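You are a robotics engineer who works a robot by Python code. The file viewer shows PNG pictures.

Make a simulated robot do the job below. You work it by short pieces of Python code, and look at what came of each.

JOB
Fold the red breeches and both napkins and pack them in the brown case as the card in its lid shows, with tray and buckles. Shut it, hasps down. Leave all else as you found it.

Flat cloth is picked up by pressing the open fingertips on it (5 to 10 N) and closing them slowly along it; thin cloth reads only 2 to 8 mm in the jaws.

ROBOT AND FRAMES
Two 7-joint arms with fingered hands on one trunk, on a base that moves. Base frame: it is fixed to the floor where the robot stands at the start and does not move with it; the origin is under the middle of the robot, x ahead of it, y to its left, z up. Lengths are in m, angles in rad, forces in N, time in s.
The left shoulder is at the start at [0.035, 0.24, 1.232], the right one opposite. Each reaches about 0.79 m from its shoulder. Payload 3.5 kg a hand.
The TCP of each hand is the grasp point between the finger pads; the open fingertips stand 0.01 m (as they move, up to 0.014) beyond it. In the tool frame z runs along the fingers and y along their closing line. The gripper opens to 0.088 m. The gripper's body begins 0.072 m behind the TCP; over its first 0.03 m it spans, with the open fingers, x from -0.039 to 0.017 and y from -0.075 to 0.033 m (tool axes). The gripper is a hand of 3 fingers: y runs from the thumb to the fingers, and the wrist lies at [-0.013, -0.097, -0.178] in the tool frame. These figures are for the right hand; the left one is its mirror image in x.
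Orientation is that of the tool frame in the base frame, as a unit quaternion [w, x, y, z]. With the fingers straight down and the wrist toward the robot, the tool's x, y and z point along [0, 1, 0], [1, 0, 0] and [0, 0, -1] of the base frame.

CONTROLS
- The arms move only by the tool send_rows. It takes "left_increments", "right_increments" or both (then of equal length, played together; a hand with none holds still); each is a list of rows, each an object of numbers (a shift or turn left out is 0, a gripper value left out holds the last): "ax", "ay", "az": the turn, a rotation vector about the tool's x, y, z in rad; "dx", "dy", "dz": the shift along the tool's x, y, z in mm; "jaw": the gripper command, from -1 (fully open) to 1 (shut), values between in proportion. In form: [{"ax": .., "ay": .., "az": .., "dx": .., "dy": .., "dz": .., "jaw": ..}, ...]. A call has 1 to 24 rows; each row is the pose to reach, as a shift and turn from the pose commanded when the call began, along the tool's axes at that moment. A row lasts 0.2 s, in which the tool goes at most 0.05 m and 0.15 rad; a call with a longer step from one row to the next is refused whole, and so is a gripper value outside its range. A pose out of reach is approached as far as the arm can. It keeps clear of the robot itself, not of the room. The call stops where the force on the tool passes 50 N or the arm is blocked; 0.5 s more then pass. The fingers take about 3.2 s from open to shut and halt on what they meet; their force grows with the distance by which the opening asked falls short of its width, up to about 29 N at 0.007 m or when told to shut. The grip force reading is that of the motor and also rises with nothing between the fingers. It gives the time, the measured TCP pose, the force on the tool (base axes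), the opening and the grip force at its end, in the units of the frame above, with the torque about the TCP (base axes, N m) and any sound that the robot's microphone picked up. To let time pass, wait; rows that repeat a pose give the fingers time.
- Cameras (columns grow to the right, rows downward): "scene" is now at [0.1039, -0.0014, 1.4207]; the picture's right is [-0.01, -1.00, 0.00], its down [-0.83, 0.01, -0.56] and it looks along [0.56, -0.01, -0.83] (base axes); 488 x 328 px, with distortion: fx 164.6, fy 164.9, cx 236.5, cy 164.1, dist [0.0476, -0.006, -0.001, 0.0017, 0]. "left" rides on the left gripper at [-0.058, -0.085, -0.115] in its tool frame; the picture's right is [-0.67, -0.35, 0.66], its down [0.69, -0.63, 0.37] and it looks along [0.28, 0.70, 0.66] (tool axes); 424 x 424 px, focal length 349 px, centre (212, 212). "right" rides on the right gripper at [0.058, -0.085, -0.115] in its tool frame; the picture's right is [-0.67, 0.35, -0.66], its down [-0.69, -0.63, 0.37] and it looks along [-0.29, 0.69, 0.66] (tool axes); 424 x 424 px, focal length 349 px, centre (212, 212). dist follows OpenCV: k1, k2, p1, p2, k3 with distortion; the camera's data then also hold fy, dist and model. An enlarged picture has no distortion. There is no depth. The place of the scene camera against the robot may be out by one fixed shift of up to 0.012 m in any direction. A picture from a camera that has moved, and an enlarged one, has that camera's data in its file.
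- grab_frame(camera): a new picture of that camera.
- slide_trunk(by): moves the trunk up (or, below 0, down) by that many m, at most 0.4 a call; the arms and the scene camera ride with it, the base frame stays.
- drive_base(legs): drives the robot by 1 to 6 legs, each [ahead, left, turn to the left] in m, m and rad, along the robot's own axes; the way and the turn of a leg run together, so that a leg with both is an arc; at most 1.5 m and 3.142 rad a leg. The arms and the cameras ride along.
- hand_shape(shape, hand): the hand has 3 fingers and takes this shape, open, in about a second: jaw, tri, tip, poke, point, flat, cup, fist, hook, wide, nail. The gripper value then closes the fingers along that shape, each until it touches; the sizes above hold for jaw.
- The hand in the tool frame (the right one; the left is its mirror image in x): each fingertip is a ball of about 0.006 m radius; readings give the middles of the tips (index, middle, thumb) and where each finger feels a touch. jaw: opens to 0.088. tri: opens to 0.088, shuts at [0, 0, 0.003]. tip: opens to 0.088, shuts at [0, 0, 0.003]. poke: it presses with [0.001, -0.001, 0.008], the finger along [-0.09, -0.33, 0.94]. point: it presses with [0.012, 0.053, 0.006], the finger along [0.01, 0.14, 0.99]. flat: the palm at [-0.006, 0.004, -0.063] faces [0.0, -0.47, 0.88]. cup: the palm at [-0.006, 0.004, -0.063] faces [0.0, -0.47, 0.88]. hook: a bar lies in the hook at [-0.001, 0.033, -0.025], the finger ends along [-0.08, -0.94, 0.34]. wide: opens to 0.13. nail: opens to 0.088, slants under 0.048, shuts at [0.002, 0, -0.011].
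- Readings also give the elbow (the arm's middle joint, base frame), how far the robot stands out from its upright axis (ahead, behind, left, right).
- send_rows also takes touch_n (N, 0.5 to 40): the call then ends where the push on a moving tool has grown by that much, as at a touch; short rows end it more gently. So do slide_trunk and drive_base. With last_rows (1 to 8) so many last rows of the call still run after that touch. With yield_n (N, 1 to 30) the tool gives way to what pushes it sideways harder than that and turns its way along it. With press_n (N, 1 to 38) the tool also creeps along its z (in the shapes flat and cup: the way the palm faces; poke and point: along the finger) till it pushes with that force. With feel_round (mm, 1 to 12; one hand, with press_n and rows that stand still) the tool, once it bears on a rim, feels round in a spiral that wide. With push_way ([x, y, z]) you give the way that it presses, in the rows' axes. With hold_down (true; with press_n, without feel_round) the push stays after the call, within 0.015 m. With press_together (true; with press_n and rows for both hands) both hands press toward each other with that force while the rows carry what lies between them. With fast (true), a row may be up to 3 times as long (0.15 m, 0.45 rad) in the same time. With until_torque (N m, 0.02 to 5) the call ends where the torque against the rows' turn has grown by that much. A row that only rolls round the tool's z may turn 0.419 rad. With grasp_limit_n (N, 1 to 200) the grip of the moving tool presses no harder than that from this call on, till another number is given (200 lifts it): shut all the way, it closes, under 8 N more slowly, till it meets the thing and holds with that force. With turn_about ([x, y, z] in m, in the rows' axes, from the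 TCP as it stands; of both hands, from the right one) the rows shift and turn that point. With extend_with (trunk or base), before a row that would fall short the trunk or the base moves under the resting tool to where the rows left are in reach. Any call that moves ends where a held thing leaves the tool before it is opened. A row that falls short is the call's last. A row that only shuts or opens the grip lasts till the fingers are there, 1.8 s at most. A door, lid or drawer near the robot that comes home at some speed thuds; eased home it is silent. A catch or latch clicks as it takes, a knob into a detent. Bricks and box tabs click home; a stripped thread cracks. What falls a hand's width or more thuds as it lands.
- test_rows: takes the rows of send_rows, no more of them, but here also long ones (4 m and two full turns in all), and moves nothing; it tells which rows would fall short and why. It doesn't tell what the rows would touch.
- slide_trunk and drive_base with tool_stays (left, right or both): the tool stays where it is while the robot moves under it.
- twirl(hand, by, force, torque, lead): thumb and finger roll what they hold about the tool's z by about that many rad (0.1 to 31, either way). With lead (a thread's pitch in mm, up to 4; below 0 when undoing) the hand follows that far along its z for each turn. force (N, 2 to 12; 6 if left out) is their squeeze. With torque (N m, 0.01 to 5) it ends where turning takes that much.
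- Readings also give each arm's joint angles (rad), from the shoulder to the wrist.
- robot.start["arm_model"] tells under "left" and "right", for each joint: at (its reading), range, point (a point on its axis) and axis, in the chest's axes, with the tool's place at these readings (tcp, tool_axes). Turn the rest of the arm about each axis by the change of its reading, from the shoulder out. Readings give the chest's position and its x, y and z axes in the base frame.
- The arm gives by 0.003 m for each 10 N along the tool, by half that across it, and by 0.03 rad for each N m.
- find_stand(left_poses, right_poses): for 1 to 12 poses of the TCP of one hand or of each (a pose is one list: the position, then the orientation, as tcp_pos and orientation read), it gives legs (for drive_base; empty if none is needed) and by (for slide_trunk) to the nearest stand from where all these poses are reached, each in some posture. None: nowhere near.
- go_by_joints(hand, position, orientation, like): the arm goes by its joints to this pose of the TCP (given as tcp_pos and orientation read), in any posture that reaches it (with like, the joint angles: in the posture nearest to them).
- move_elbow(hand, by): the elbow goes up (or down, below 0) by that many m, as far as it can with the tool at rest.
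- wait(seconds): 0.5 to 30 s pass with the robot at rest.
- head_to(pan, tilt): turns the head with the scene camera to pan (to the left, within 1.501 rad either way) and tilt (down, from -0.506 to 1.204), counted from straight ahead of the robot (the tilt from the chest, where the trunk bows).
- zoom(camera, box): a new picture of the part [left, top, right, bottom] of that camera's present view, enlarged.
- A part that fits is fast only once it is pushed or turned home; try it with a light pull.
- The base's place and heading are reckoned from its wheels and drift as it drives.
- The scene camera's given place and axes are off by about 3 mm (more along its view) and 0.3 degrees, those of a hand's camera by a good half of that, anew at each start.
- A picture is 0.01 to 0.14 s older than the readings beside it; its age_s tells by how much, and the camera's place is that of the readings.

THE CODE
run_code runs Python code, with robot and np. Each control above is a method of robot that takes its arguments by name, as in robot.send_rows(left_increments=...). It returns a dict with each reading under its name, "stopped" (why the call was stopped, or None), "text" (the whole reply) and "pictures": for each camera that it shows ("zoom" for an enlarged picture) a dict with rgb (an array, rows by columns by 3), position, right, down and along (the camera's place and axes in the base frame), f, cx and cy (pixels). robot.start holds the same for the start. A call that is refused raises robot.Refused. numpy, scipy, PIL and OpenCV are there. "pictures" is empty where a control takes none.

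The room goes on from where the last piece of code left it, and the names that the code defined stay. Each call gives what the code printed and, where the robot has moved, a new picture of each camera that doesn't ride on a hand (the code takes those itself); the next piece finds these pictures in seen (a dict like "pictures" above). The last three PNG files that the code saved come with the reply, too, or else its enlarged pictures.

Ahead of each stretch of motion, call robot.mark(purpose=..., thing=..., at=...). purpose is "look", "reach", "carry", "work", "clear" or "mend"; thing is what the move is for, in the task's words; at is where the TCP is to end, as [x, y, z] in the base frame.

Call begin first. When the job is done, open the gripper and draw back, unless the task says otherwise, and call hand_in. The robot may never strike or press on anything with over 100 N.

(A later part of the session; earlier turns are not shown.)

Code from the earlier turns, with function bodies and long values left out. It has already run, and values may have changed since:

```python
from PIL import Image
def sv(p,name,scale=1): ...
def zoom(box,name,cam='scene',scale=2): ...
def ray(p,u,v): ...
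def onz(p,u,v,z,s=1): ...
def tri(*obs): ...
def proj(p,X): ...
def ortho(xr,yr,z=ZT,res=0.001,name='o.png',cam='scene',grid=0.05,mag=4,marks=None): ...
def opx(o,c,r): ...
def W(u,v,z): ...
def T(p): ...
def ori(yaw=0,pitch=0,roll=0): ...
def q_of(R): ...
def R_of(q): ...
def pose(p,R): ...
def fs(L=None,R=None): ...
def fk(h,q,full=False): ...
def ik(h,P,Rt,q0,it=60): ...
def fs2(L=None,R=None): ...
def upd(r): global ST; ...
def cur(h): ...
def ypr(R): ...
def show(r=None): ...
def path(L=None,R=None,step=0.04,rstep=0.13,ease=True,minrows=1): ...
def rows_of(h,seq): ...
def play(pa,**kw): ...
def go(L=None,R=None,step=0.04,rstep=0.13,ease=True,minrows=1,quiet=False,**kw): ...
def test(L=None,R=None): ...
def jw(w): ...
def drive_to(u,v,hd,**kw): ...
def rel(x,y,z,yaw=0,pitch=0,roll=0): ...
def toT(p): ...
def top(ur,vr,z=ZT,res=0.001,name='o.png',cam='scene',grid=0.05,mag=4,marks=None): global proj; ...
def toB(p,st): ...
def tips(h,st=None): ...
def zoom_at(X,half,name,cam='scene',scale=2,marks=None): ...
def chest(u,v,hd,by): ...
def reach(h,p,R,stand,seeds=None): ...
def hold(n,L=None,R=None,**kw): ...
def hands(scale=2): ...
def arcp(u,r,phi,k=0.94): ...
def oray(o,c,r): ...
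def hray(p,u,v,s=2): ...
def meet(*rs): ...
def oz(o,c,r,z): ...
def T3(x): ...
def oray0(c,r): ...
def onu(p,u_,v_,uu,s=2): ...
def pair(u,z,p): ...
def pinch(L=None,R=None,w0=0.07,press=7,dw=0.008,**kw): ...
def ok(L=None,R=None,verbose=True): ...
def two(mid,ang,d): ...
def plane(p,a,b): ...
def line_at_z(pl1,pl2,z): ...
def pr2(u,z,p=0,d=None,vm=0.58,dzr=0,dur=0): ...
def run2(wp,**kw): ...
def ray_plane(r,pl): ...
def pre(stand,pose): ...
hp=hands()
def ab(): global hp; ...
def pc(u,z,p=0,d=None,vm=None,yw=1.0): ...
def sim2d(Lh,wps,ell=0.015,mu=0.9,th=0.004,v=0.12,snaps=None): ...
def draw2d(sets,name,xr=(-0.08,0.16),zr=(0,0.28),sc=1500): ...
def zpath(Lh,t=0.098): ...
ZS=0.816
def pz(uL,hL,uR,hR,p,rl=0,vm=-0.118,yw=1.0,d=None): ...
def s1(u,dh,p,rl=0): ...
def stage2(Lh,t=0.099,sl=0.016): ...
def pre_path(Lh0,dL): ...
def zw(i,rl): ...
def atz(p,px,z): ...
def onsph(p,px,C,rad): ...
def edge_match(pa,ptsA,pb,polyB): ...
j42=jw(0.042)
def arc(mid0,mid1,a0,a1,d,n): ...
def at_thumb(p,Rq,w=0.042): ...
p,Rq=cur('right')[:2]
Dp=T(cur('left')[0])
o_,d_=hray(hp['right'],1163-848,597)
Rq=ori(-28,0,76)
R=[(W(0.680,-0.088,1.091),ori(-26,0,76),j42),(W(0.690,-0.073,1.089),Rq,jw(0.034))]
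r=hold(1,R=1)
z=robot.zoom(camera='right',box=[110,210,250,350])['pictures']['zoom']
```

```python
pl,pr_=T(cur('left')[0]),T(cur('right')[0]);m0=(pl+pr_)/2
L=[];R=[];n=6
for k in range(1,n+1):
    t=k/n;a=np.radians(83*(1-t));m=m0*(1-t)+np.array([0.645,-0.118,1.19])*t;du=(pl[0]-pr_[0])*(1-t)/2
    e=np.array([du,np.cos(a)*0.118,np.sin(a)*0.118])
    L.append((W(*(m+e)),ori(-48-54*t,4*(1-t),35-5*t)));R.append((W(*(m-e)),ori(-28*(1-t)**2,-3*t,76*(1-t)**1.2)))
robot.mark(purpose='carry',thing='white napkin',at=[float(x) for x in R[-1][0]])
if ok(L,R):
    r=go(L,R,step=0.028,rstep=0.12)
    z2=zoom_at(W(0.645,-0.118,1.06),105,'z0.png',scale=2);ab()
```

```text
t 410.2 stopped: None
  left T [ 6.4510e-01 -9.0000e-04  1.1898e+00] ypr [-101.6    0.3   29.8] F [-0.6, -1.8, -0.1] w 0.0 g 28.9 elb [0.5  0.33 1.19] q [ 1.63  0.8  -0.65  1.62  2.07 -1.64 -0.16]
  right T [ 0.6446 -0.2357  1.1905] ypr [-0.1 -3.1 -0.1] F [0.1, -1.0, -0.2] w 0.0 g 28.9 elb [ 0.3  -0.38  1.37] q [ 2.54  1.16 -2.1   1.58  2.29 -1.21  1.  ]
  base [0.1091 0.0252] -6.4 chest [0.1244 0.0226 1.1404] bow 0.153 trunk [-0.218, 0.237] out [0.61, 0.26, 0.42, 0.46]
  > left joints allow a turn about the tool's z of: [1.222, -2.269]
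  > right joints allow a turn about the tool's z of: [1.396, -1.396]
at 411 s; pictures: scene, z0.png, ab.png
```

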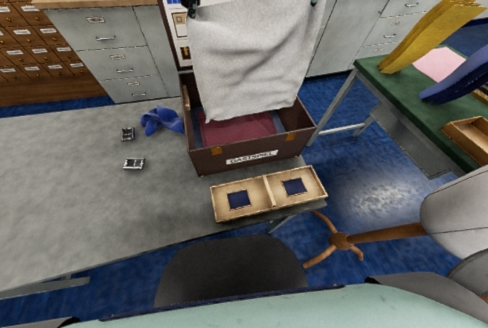

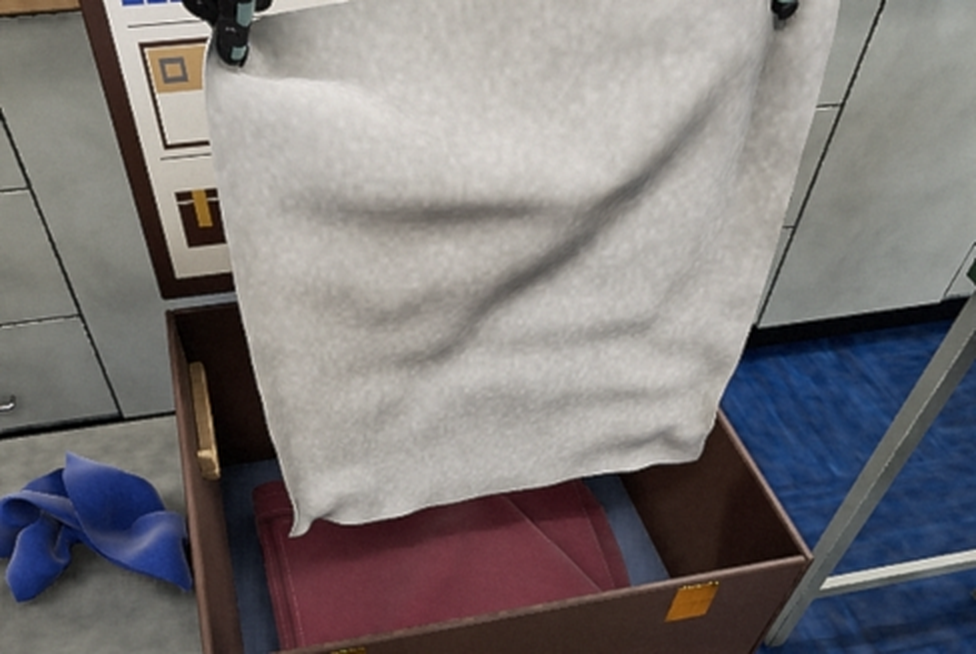

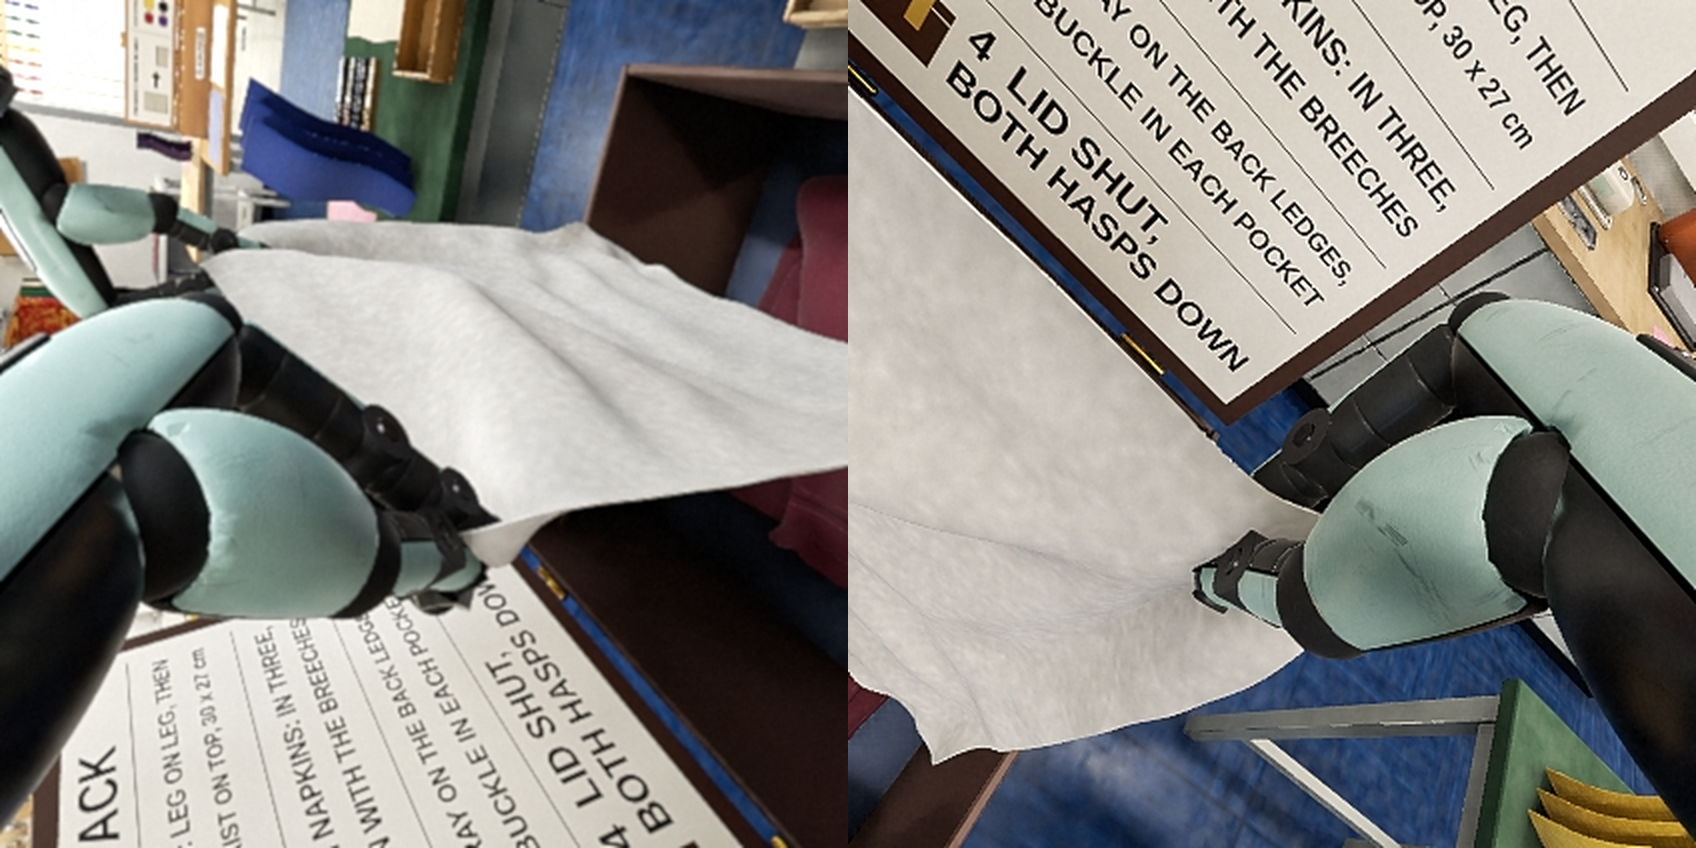

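```python
z2=zoom_at(W(0.645,-0.118,1.06),105,'z0.png',scale=2);ab()
print('BR',meet(hray(z2,700,461),hray(hp['right'],935-848,763),hray(hp['left'],587,224)))
print('BR',meet(hray(hp['right'],935-848,763),hray(hp['left'],587,224)))
for nm,px in dict(BL=(290,538),BL2=(330,522),BM=(500,497),BR=(700,461),ML=(235,280),MR=(775,270),TL=(205,60),TR=(838,10)).items():
    print(nm,[onu(z2,*px,uu).tolist() for uu in (0.625,0.64,0.655)])
zoom_at(W(0.645,-0.01,1.17),30,'z.png',scale=2)
```

```text
BR (array([ 0.6121, -0.2611,  0.974 ]), [0.0078, 0.0016, 0.0065])
BR (array([ 0.6121, -0.2605,  0.9824]), [0.0005, 0.0005])
BL [[0.625, 0.013, 0.938], [0.64, 0.013, 0.923], [0.655, 0.014, 0.908]]
BL2 [[0.625, -0.015, 0.947], [0.64, -0.015, 0.932], [0.655, -0.016, 0.917]]
BM [[0.625, -0.128, 0.948], [0.64, -0.133, 0.933], [0.655, -0.138, 0.918]]
BR [[0.625, -0.266, 0.954], [0.64, -0.277, 0.939], [0.655, -0.288, 0.925]]
ML [[0.625, 0.013, 1.107], [0.64, 0.013, 1.098], [0.655, 0.014, 1.089]]
MR [[0.625, -0.267, 1.082], [0.64, -0.278, 1.072], [0.655, -0.289, 1.063]]
TL [[0.625, 0.007, 1.188], [0.64, 0.007, 1.183], [0.655, 0.007, 1.178]]
TR [[0.625, -0.25, 1.189], [0.64, -0.26, 1.184], [0.655, -0.27, 1.179]]
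at 411 s; pictures: z0.png, ab.png, z.png
```

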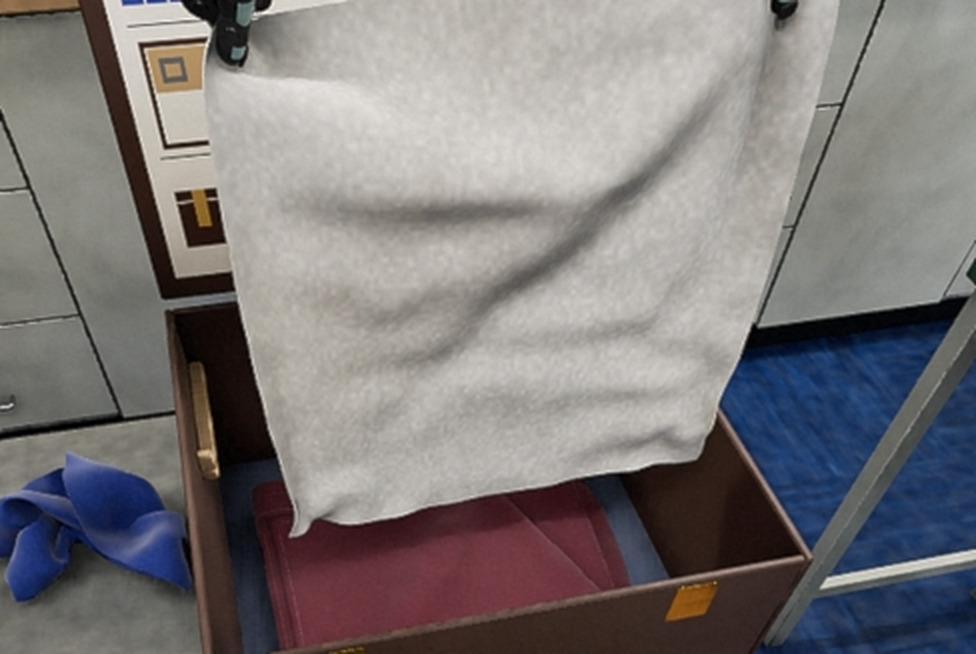

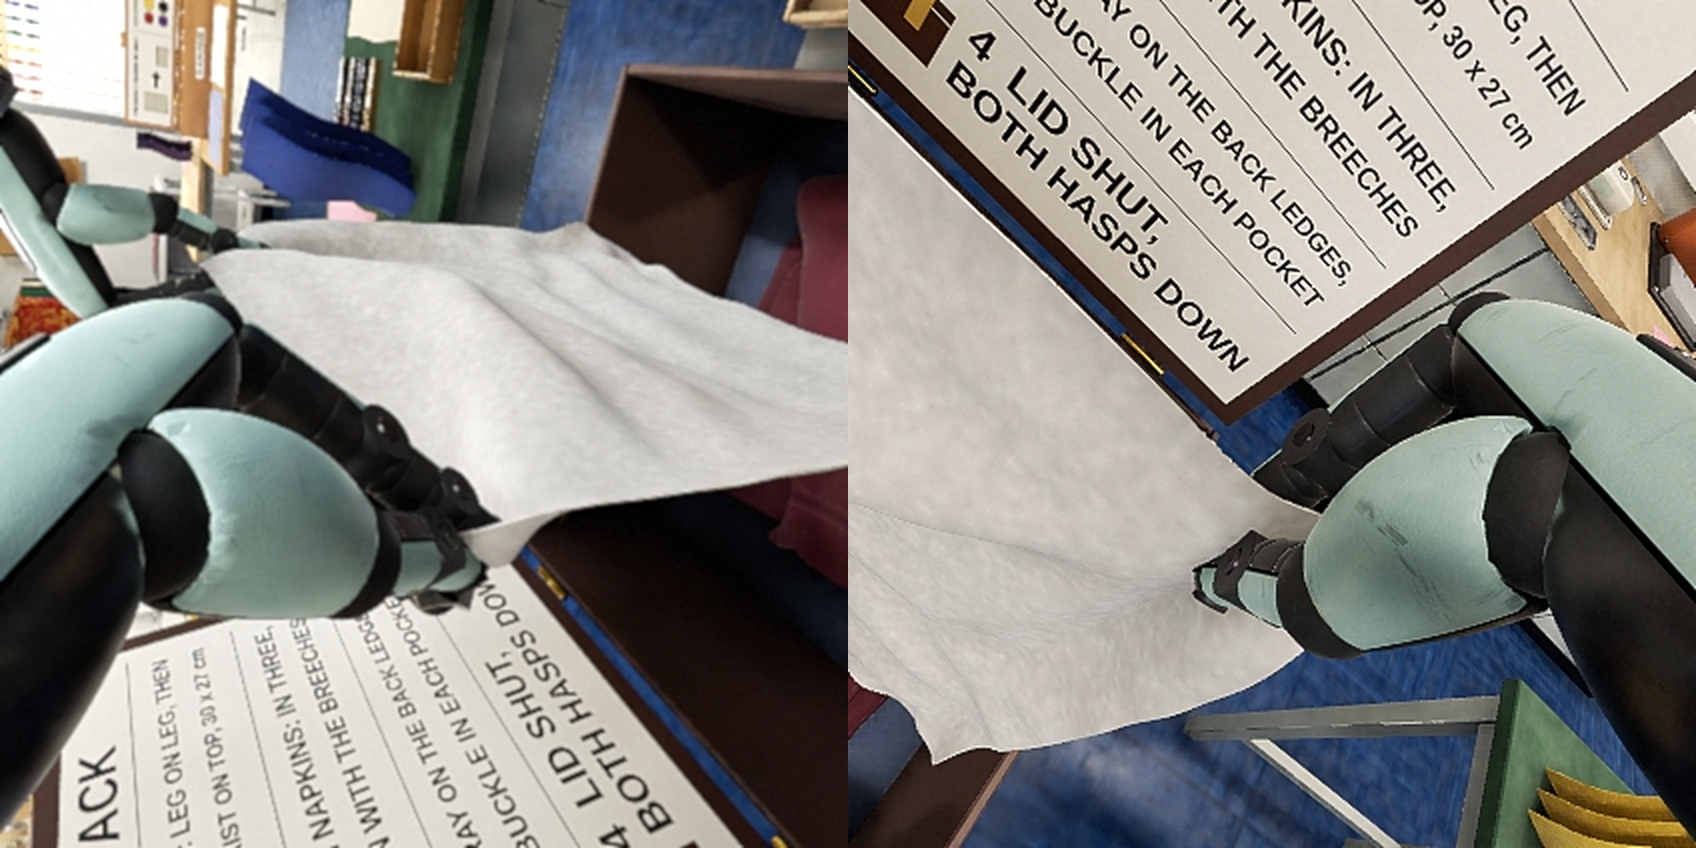

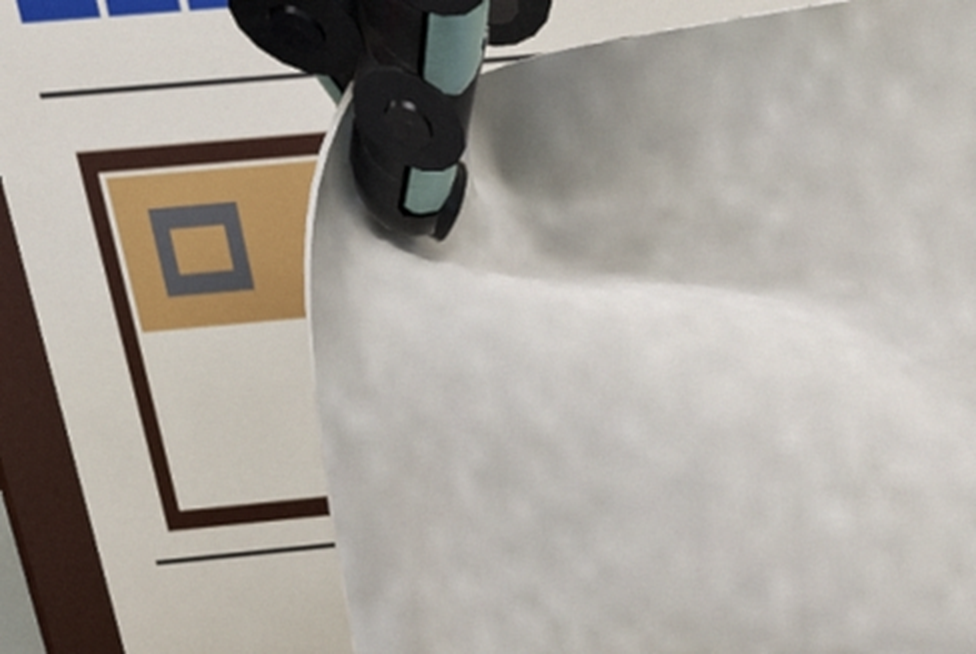

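```python
LL,LR=0.262,0.240;dw=0.234;VMz=-0.112
def pw(uL,hL,uR,hR,lo,ro,d=None):
    d=d or dw
    return (W(uL-0.002,VMz+d/2,ZS+hL),ori(*lo)),(W(uR+0.002,VMz-d/2,ZS+hR),ori(*ro))
def s1(u,dh,lo,ro): return pw(u,LL+dh,u+0.004,LR+dh,lo,ro)
wa=[s1(0.655,0.06,(-100,-2,30),(1,-3,0)),s1(0.664,0.014,(-100,-4,31),(1,-3,0))]
wb=[s1(0.689,-0.004,(-100,-5,32),(1,-2,0)),s1(0.727,-0.017,(-100,-6,35),(1,2,-2)),s1(0.770,-0.056,(-99,-8,38),(1,8,-4)),s1(0.800,-0.108,(-98,-10,41),(1,14,-6))]
robot.mark(purpose='work',thing='white napkin',at=[float(x) for x in wb[-1][1][0]])
al=wa+wb
if ok([w[0] for w in al],[w[1] for w in al]):
    r=run2(wa,step=0.03,quiet=True);r=run2(wb,step=0.016)
    o=top((0.55,0.85),(-0.32,0.08),z=0.820,res=0.0004,name='o.png',mag=5);ab()
```

```text
t 415.4 stopped: None
  left T [0.7988 0.0052 0.9704] ypr [-98.1 -10.1  41.2] F [-0.6, -2.5, 0.1] w 0.0 g 29.2 elb [0.49 0.29 1.06] q [ 1.3   0.56 -0.75  1.26  1.35 -1.18 -0.64]
  right T [ 0.8066 -0.2277  0.9488] ypr [ 1.2 14.2 -5.8] F [0.9, 1.1, -1.3] w 0.0 g 29.2 elb [ 0.43 -0.33  1.23] q [ 1.92  0.76 -2.1   1.23  1.21 -0.55  1.43]
  base [0.1091 0.0252] -6.4 chest [0.1253 0.0226 1.1408] bow 0.153 trunk [-0.218, 0.237] out [0.75, 0.26, 0.38, 0.39]
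  > left joints allow a turn about the tool's z of: [1.047, -2.269]
  > right joints allow a turn about the tool's z of: [1.396, -0.175]
at 416 s; pictures: scene, o.png, ab.png
```

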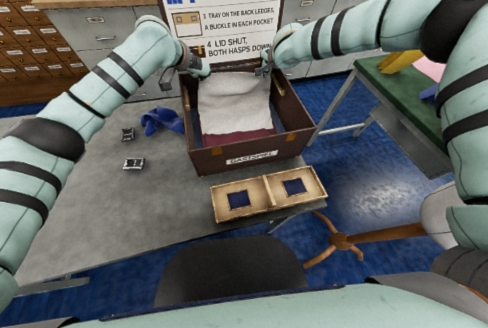

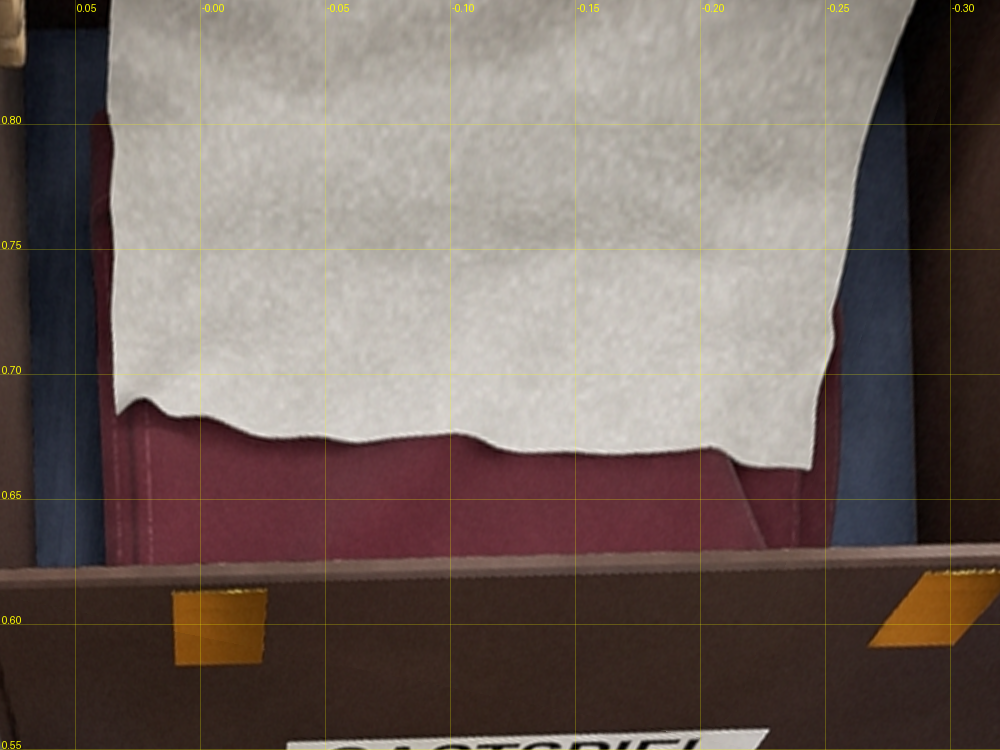

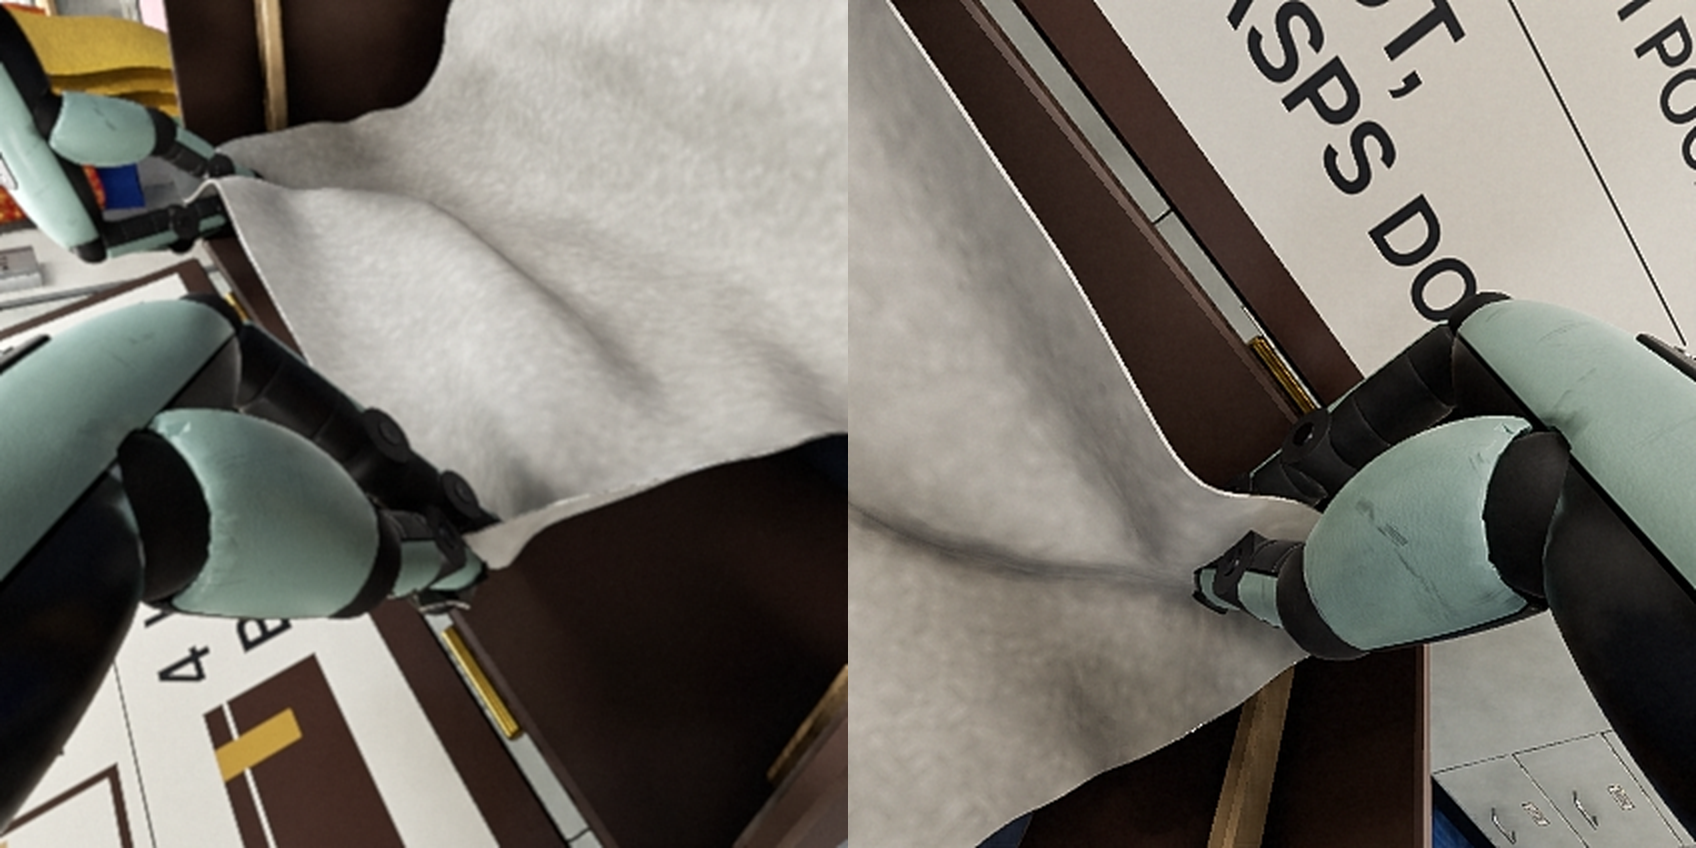

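```python
r=upd(robot.move_elbow(hand='left',by=0.09));show(r)
eL,eR=0.680,0.660
def stage2(Lh,t=0.097,sl=0.017):
    r1=Lh-t;r2=Lh-2*t
    return [(t+0.012,r1-0.020,8),(t-0.035,r1-0.022,0),(t-0.078,np.sqrt((r1-sl)**2-0.078**2),-12),(-0.010,max(r2+0.006,0.05),-22),(r2*0.5,max(r2*0.6,0.032),-27),(r2-0.008,0.021,-28)]
LO=[(-98,-12,38),(-97,-16,32),(-96,-20,26),(-95,-24,20),(-93,-27,20),(-92,-29,22)]
def zw(i,rl):
    a,b=stage2(LL)[i],stage2(LR)[i];return pw(eL+a[0],a[1],eR+b[0],b[1],LO[i],(0,b[2],-rl),d=0.232)
wp=[zw(0,6),zw(1,6),zw(2,6),zw(3,6)]
print([(T(w[0][0]).round(3).tolist(),T(w[1][0]).round(3).tolist()) for w in wp])
robot.mark(purpose='work',thing='white napkin',at=[float(x) for x in zw(5,6)[1][0]])
r=run2(wp,step=0.016,rstep=0.08)
o=top((0.58,0.85),(-0.32,0.08),z=0.824,res=0.0004,name='o.png',mag=5);ab()
```

```text
t 416.8 stopped: None
  left T [0.7989 0.0052 0.9707] ypr [-98.  -10.1  41.2] F [-0.9, -2.0, -1.2] w 0.0 g 29.1 elb [0.51 0.31 1.16] q [ 1.61  0.73 -1.38  1.27  1.59 -0.75 -0.58]
  right T [ 0.8064 -0.2279  0.9486] ypr [ 1.2 14.  -5.8] F [0.9, 1.0, -2.4] w 0.0 g 29.4 elb [ 0.43 -0.33  1.23] q [ 1.92  0.76 -2.1   1.23  1.21 -0.55  1.43]
  base [0.1091 0.0252] -6.4 chest [0.1249 0.0225 1.141 ] bow 0.153 trunk [-0.218, 0.237] out [0.75, 0.26, 0.39, 0.39]
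[([0.787, 0.004, 0.961], [0.771, -0.228, 0.939]), ([0.74, 0.004, 0.959], [0.724, -0.228, 0.937]), ([0.697, 0.004, 0.942], [0.681, -0.228, 0.915]), ([0.668, 0.004, 0.89], [0.652, -0.228, 0.868])]
t 420.2 stopped: None
  left T [0.6678 0.0042 0.8901] ypr [-95.  -24.1  20. ] F [0.2, -3.4, 0.7] w 0.0 g 29.6 elb [0.51 0.28 1.17] q [ 1.7   0.67 -1.59  1.54  1.67 -1.11  0.05]
  right T [ 0.6522 -0.228   0.8676] ypr [ -0.1 -21.6  -5.9] F [-0.2, -0.5, 0.4] w 0.0 g 28.6 elb [ 0.42 -0.34  1.23] q [ 1.93  0.81 -2.14  1.47  1.96 -0.93  1.11]
  base [0.1091 0.0252] -6.4 chest [0.1253 0.0223 1.1397] bow 0.154 trunk [-0.218, 0.237] out [0.63, 0.26, 0.37, 0.41]
  > left joints allow a turn about the tool's z of: [1.396, -1.92]
  > right joints allow a turn about the tool's z of: [1.571, -1.396]
at 422 s; pictures: scene, o.png, ab.png
```

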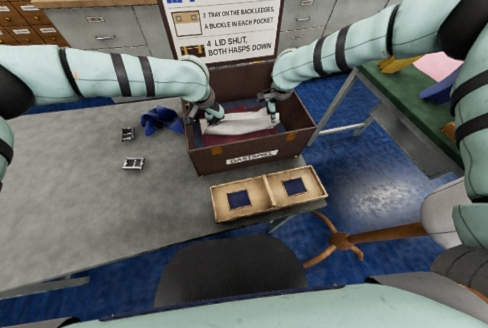

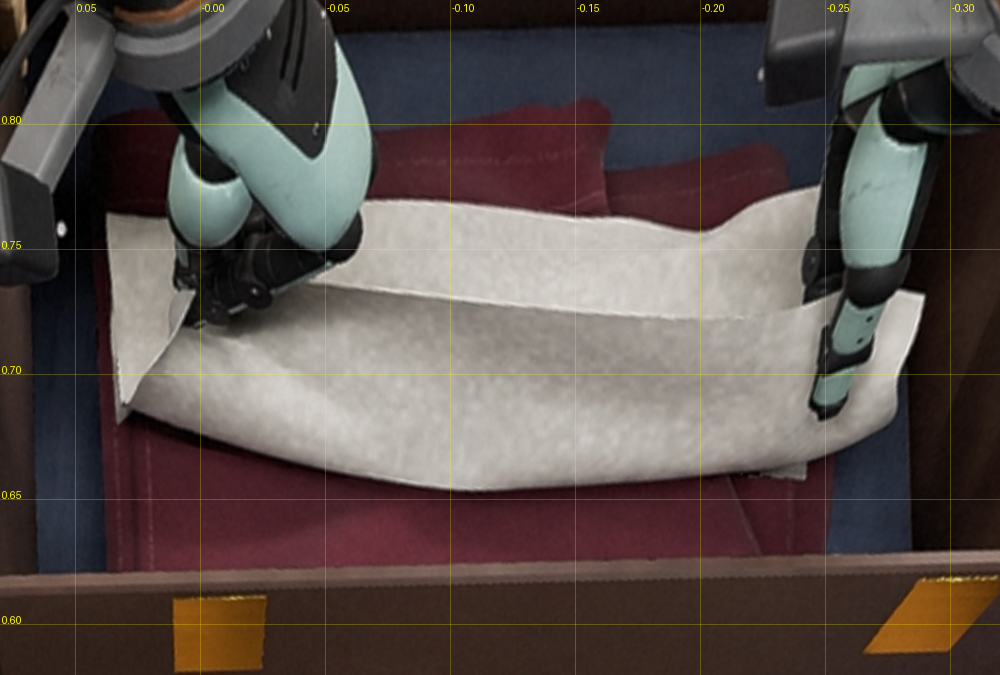

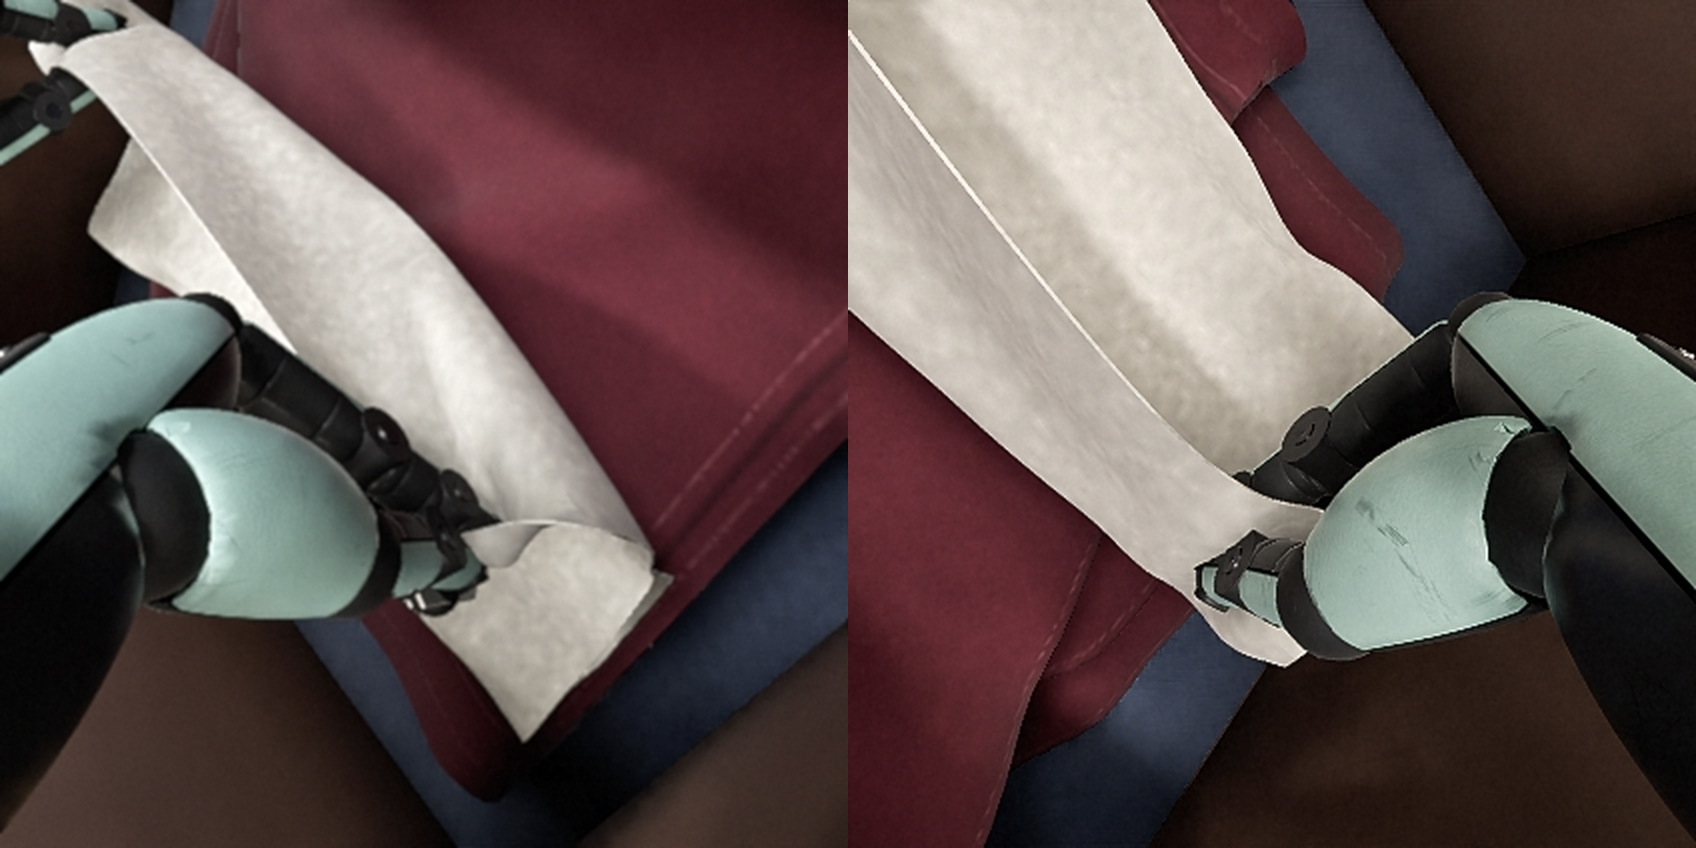

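```python
ENV={'cam':((-0.058,-0.085,-0.115),0.022),'body1':((0.039,-0.075,-0.072),0),'body2':((-0.017,-0.075,-0.072),0),'flange':((0.013,-0.069,-0.125),0.042),'wrist':((0.013,-0.097,-0.178),0.05),'thumb':((0,-0.05,-0.045),0)}
def env(h,p,Rq):
    return {k:(T(p+Rq.apply(np.array(v[0])*[1 if h=='left' else -1,1,1])).round(3).tolist(),v[1]) for k,v in ENV.items()}
L=[(W(0.700,0.005,0.866),ori(-94,-28,20)),(W(0.728,0.006,0.850),ori(-93,-31,21)),(W(0.744,0.007,0.838),ori(-92,-32,22))]
R=[(W(0.672,-0.227,0.853),ori(0,-27,-6)),(W(0.692,-0.226,0.843),ori(0,-30,-6)),(W(0.706,-0.225,0.836),ori(0,-32,-6))]
print(env('left',*L[-1]));print(env('right',*R[-1]))
if ok(L,R):
    r=go(L,R,step=0.012,rstep=0.07,touch_n=12)
    o=top((0.58,0.85),(-0.32,0.08),z=0.826,res=0.0004,name='o.png',mag=5);ab()
```

```text
{'cam': ([0.637, 0.022, 0.948], 0.022), 'body1': ([0.743, 0.032, 0.946], 0), 'body2': ([0.691, 0.034, 0.925], 0), 'flange': ([0.702, 0.001, 0.975], 0.042), 'wrist': ([0.68, -0.003, 1.03], 0.05), 'thumb': ([0.72, 0.026, 0.898], 0)}
{'cam': ([0.695, -0.152, 0.972], 0.022), 'body1': ([0.681, -0.253, 0.94], 0), 'body2': ([0.681, -0.198, 0.934], 0), 'flange': ([0.714, -0.223, 0.979], 0.042), 'wrist': ([0.718, -0.217, 1.039], 0.05), 'thumb': ([0.687, -0.218, 0.9], 0)}
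t 426.0 stopped: None
  left T [0.7437 0.0067 0.8382] ypr [-92.5 -32.1  22. ] F [-1.2, -3.8, 1.9] w 0.0 g 29.5 elb [0.51 0.21 1.12] q [ 1.62  0.41 -1.61  1.    1.69 -1.14 -0.15]
  right T [ 0.7064 -0.2257  0.8352] ypr [  0.1 -32.2  -6.2] F [-0.8, 0.3, 0.5] w 0.0 g 28.8 elb [ 0.45 -0.28  1.14] q [ 1.69  0.5  -1.95  0.72  2.35 -1.32  0.74]
  base [0.1091 0.0252] -6.4 chest [0.1253 0.0225 1.1397] bow 0.154 trunk [-0.218, 0.237] out [0.7, 0.26, 0.31, 0.34]
  > left joints allow a turn about the tool's z of: [0.349, -2.094]
  > right joints allow a turn about the tool's z of: [0.524, -0.349]
at 426 s; pictures: scene, o.png, ab.png
```

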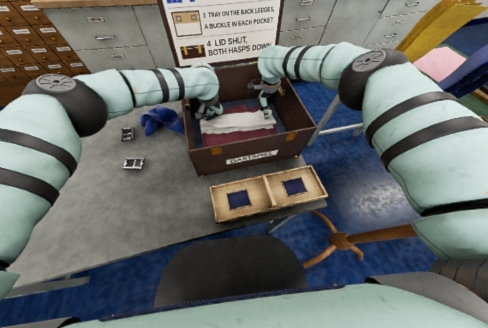

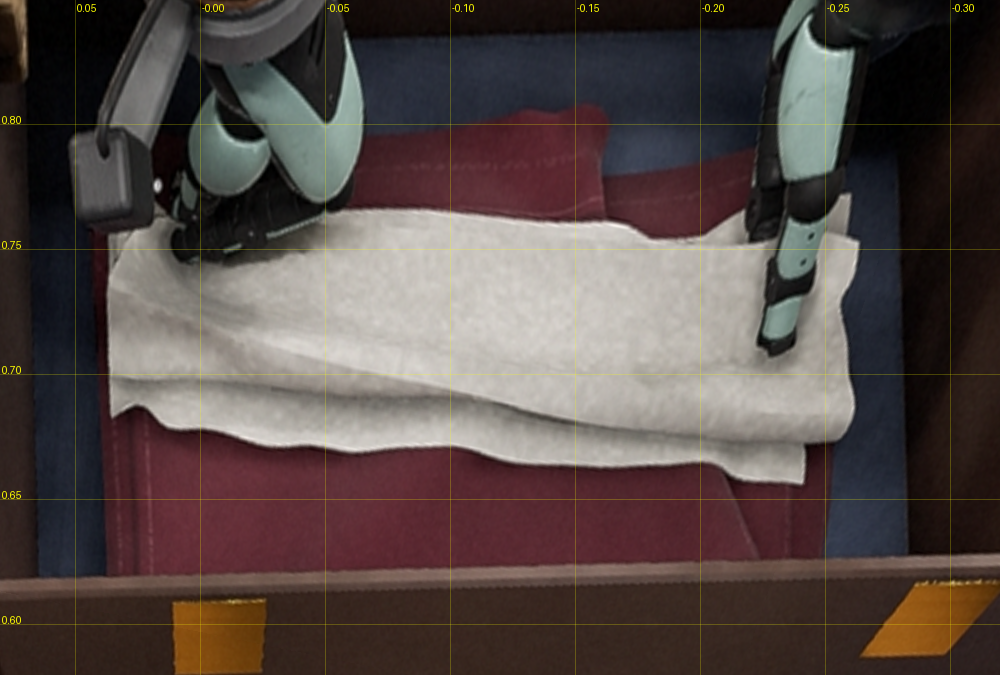

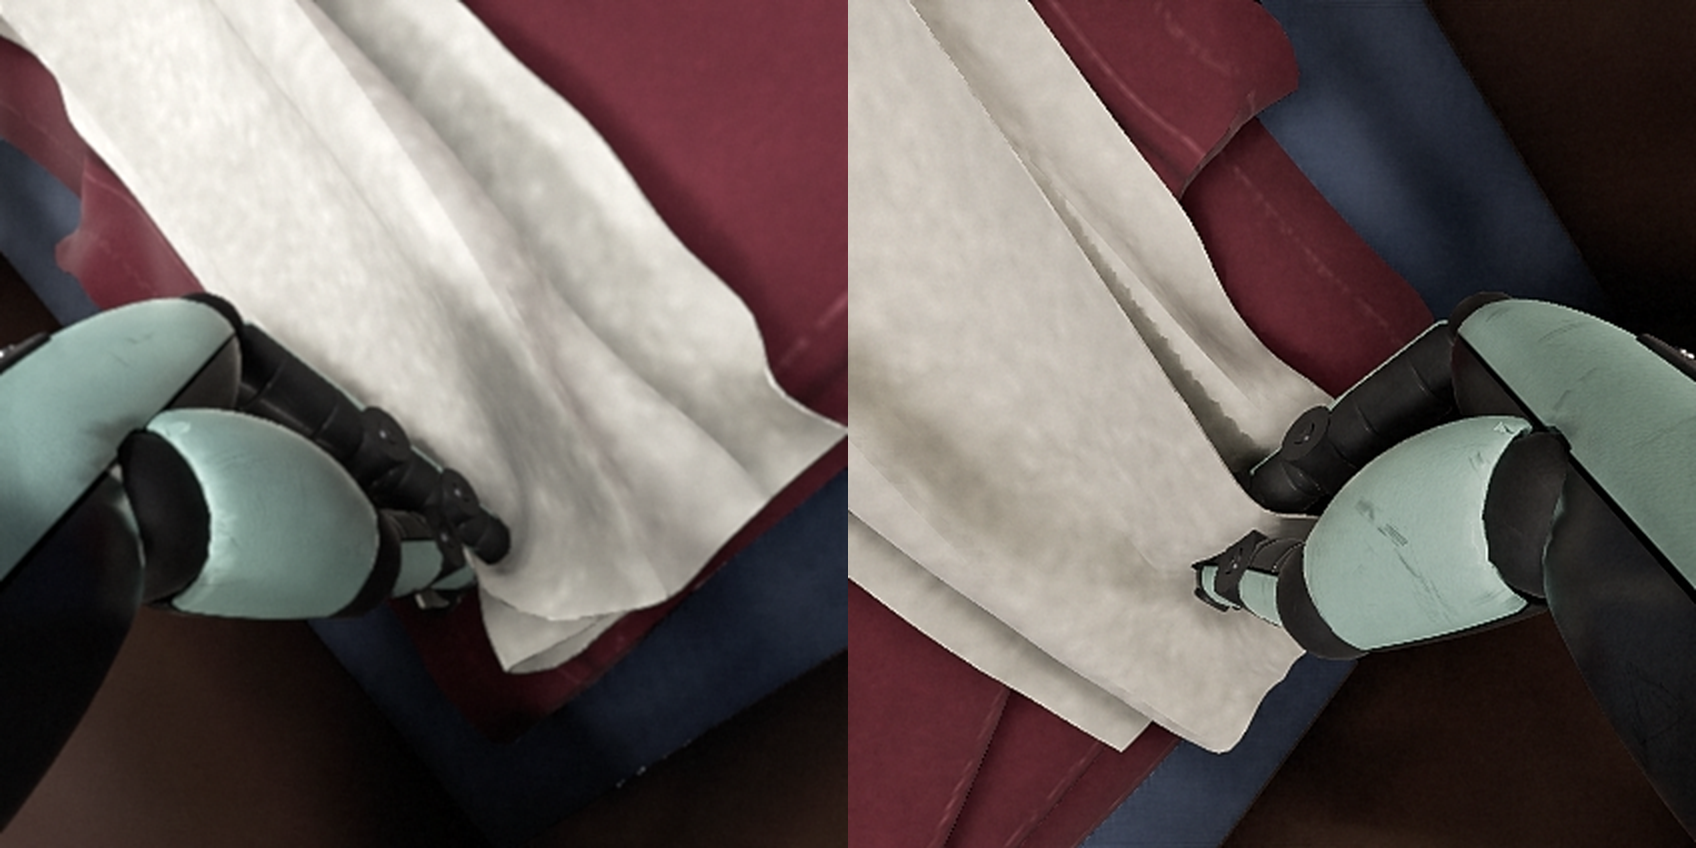

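```python
pl,Rl=cur('left')[:2];pr_,Rr=cur('right')[:2]
robot.mark(purpose='clear',thing='white napkin',at=[float(x) for x in W(0.72,-0.22,1.0)])
L=[(pl+Rl.apply([0,-0.008,0]),Rl,jw(0.016))];R=[(pr_+Rr.apply([0,-0.009,-0.002]),Rr,jw(0.018))]
go(L,R,step=0.002,ease=False,quiet=True)
L=[(W(0.746,0.012,0.858),ori(-92,-30,22),jw(0.018)),(W(0.742,0.006,0.89),ori(-90,-26,20),jw(0.02)),(W(0.70,0.0,1.02),ori(-70,-14,12),jw(0.04))]
R=[(W(0.728,-0.225,0.846),ori(0,-23,-6),jw(0.02)),(W(0.752,-0.225,0.856),ori(0,-13,-6),jw(0.022)),(W(0.71,-0.22,1.02),ori(0,-8,0),jw(0.04))]
if ok(L,R):
    go([L[0],L[1]],[R[0],R[1]],step=0.012,quiet=True)
    r=go([L[2]],[R[2]],step=0.035)
o=top((0.58,0.85),(-0.32,0.08),z=0.826,res=0.0004,name='o.png',mag=5);ab()
```

```text
t 430.9 stopped: None
  left T [7.0020e-01 9.0000e-04 1.0203e+00] ypr [-69.9 -13.9  11.9] F [-0.7, -1.1, -0.5] w 0.039 g 0.0 elb [0.5  0.28 1.23] q [ 1.88  0.73 -1.5   1.35  2.04 -1.26  0.24]
  right T [ 0.7091 -0.2201  1.0197] ypr [-0.2 -7.9 -0.2] F [0.6, 0.1, -0.7] w 0.039 g 0.1 elb [ 0.39 -0.35  1.3 ] q [ 2.14  0.93 -2.07  1.43  2.06 -0.93  1.  ]
  base [0.1091 0.0252] -6.4 chest [0.1246 0.0227 1.1412] bow 0.152 trunk [-0.218, 0.237] out [0.69, 0.26, 0.37, 0.42]
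  > left joints allow a turn about the tool's z of: [0.873, -1.745]
  > right joints allow a turn about the tool's z of: [1.571, -1.396]
at 431 s; pictures: scene, o.png, ab.png
```

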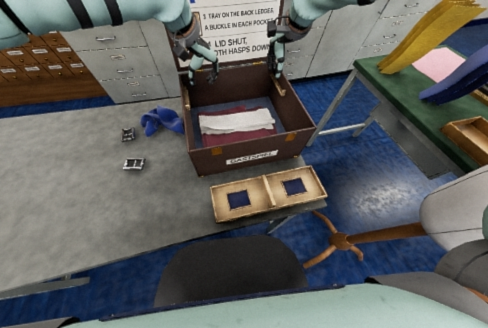

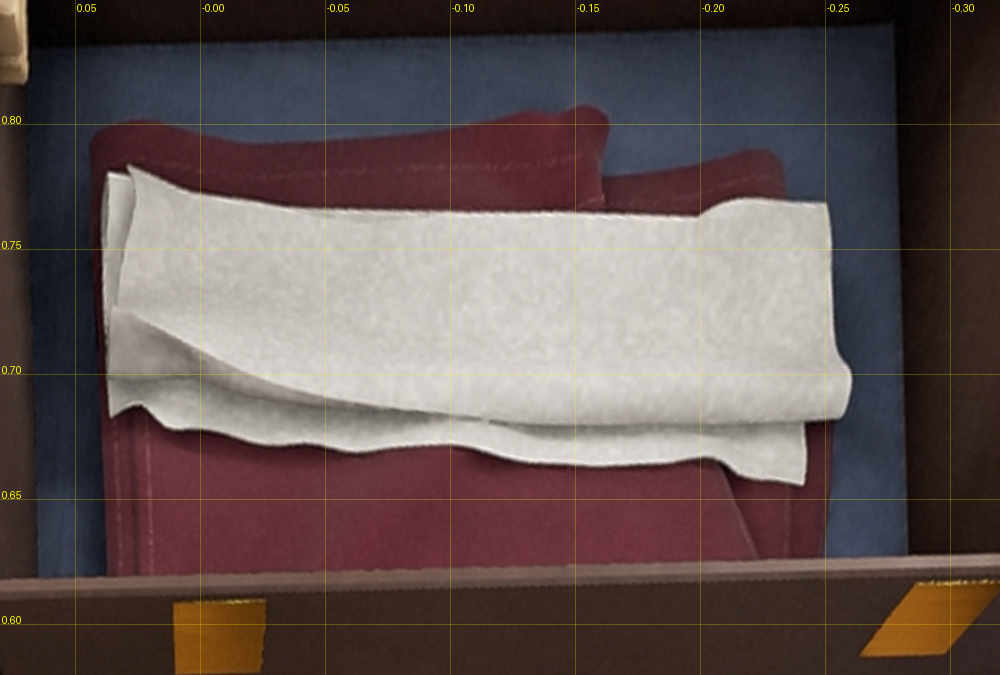

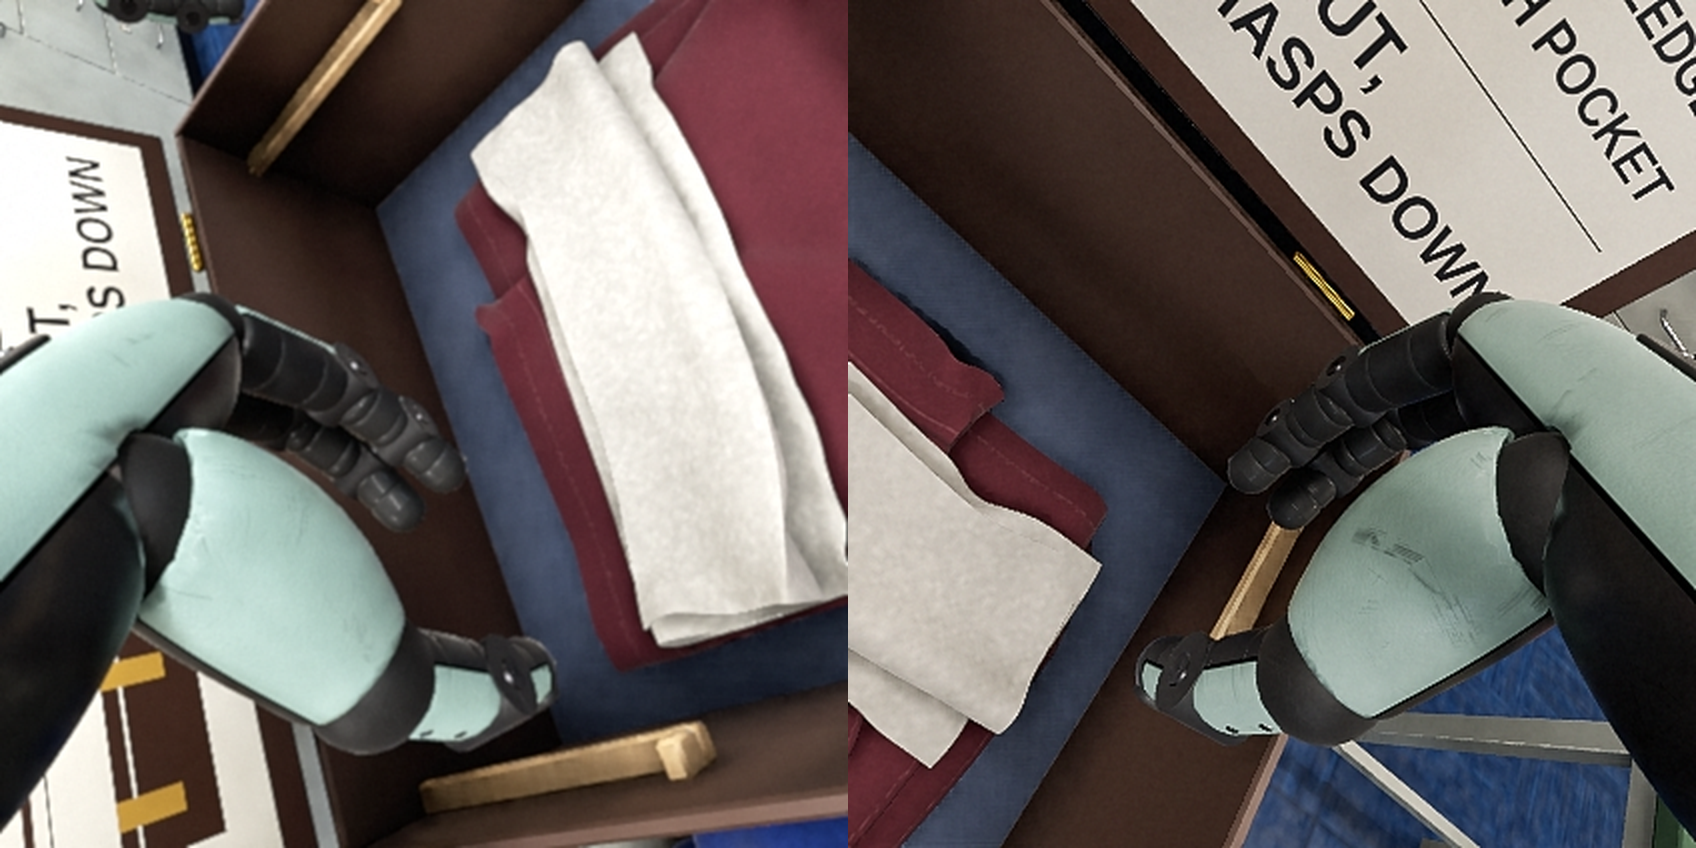

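```python
zb=zoom_at(W(0.79,0.18,0.82),26,'z.png',scale=2)
o=top((0.66,0.98),(0.04,0.36),z=0.805,res=0.0004,name='o.png',mag=6)
```

```text
at 431 s; pictures: z.png, o.png
```

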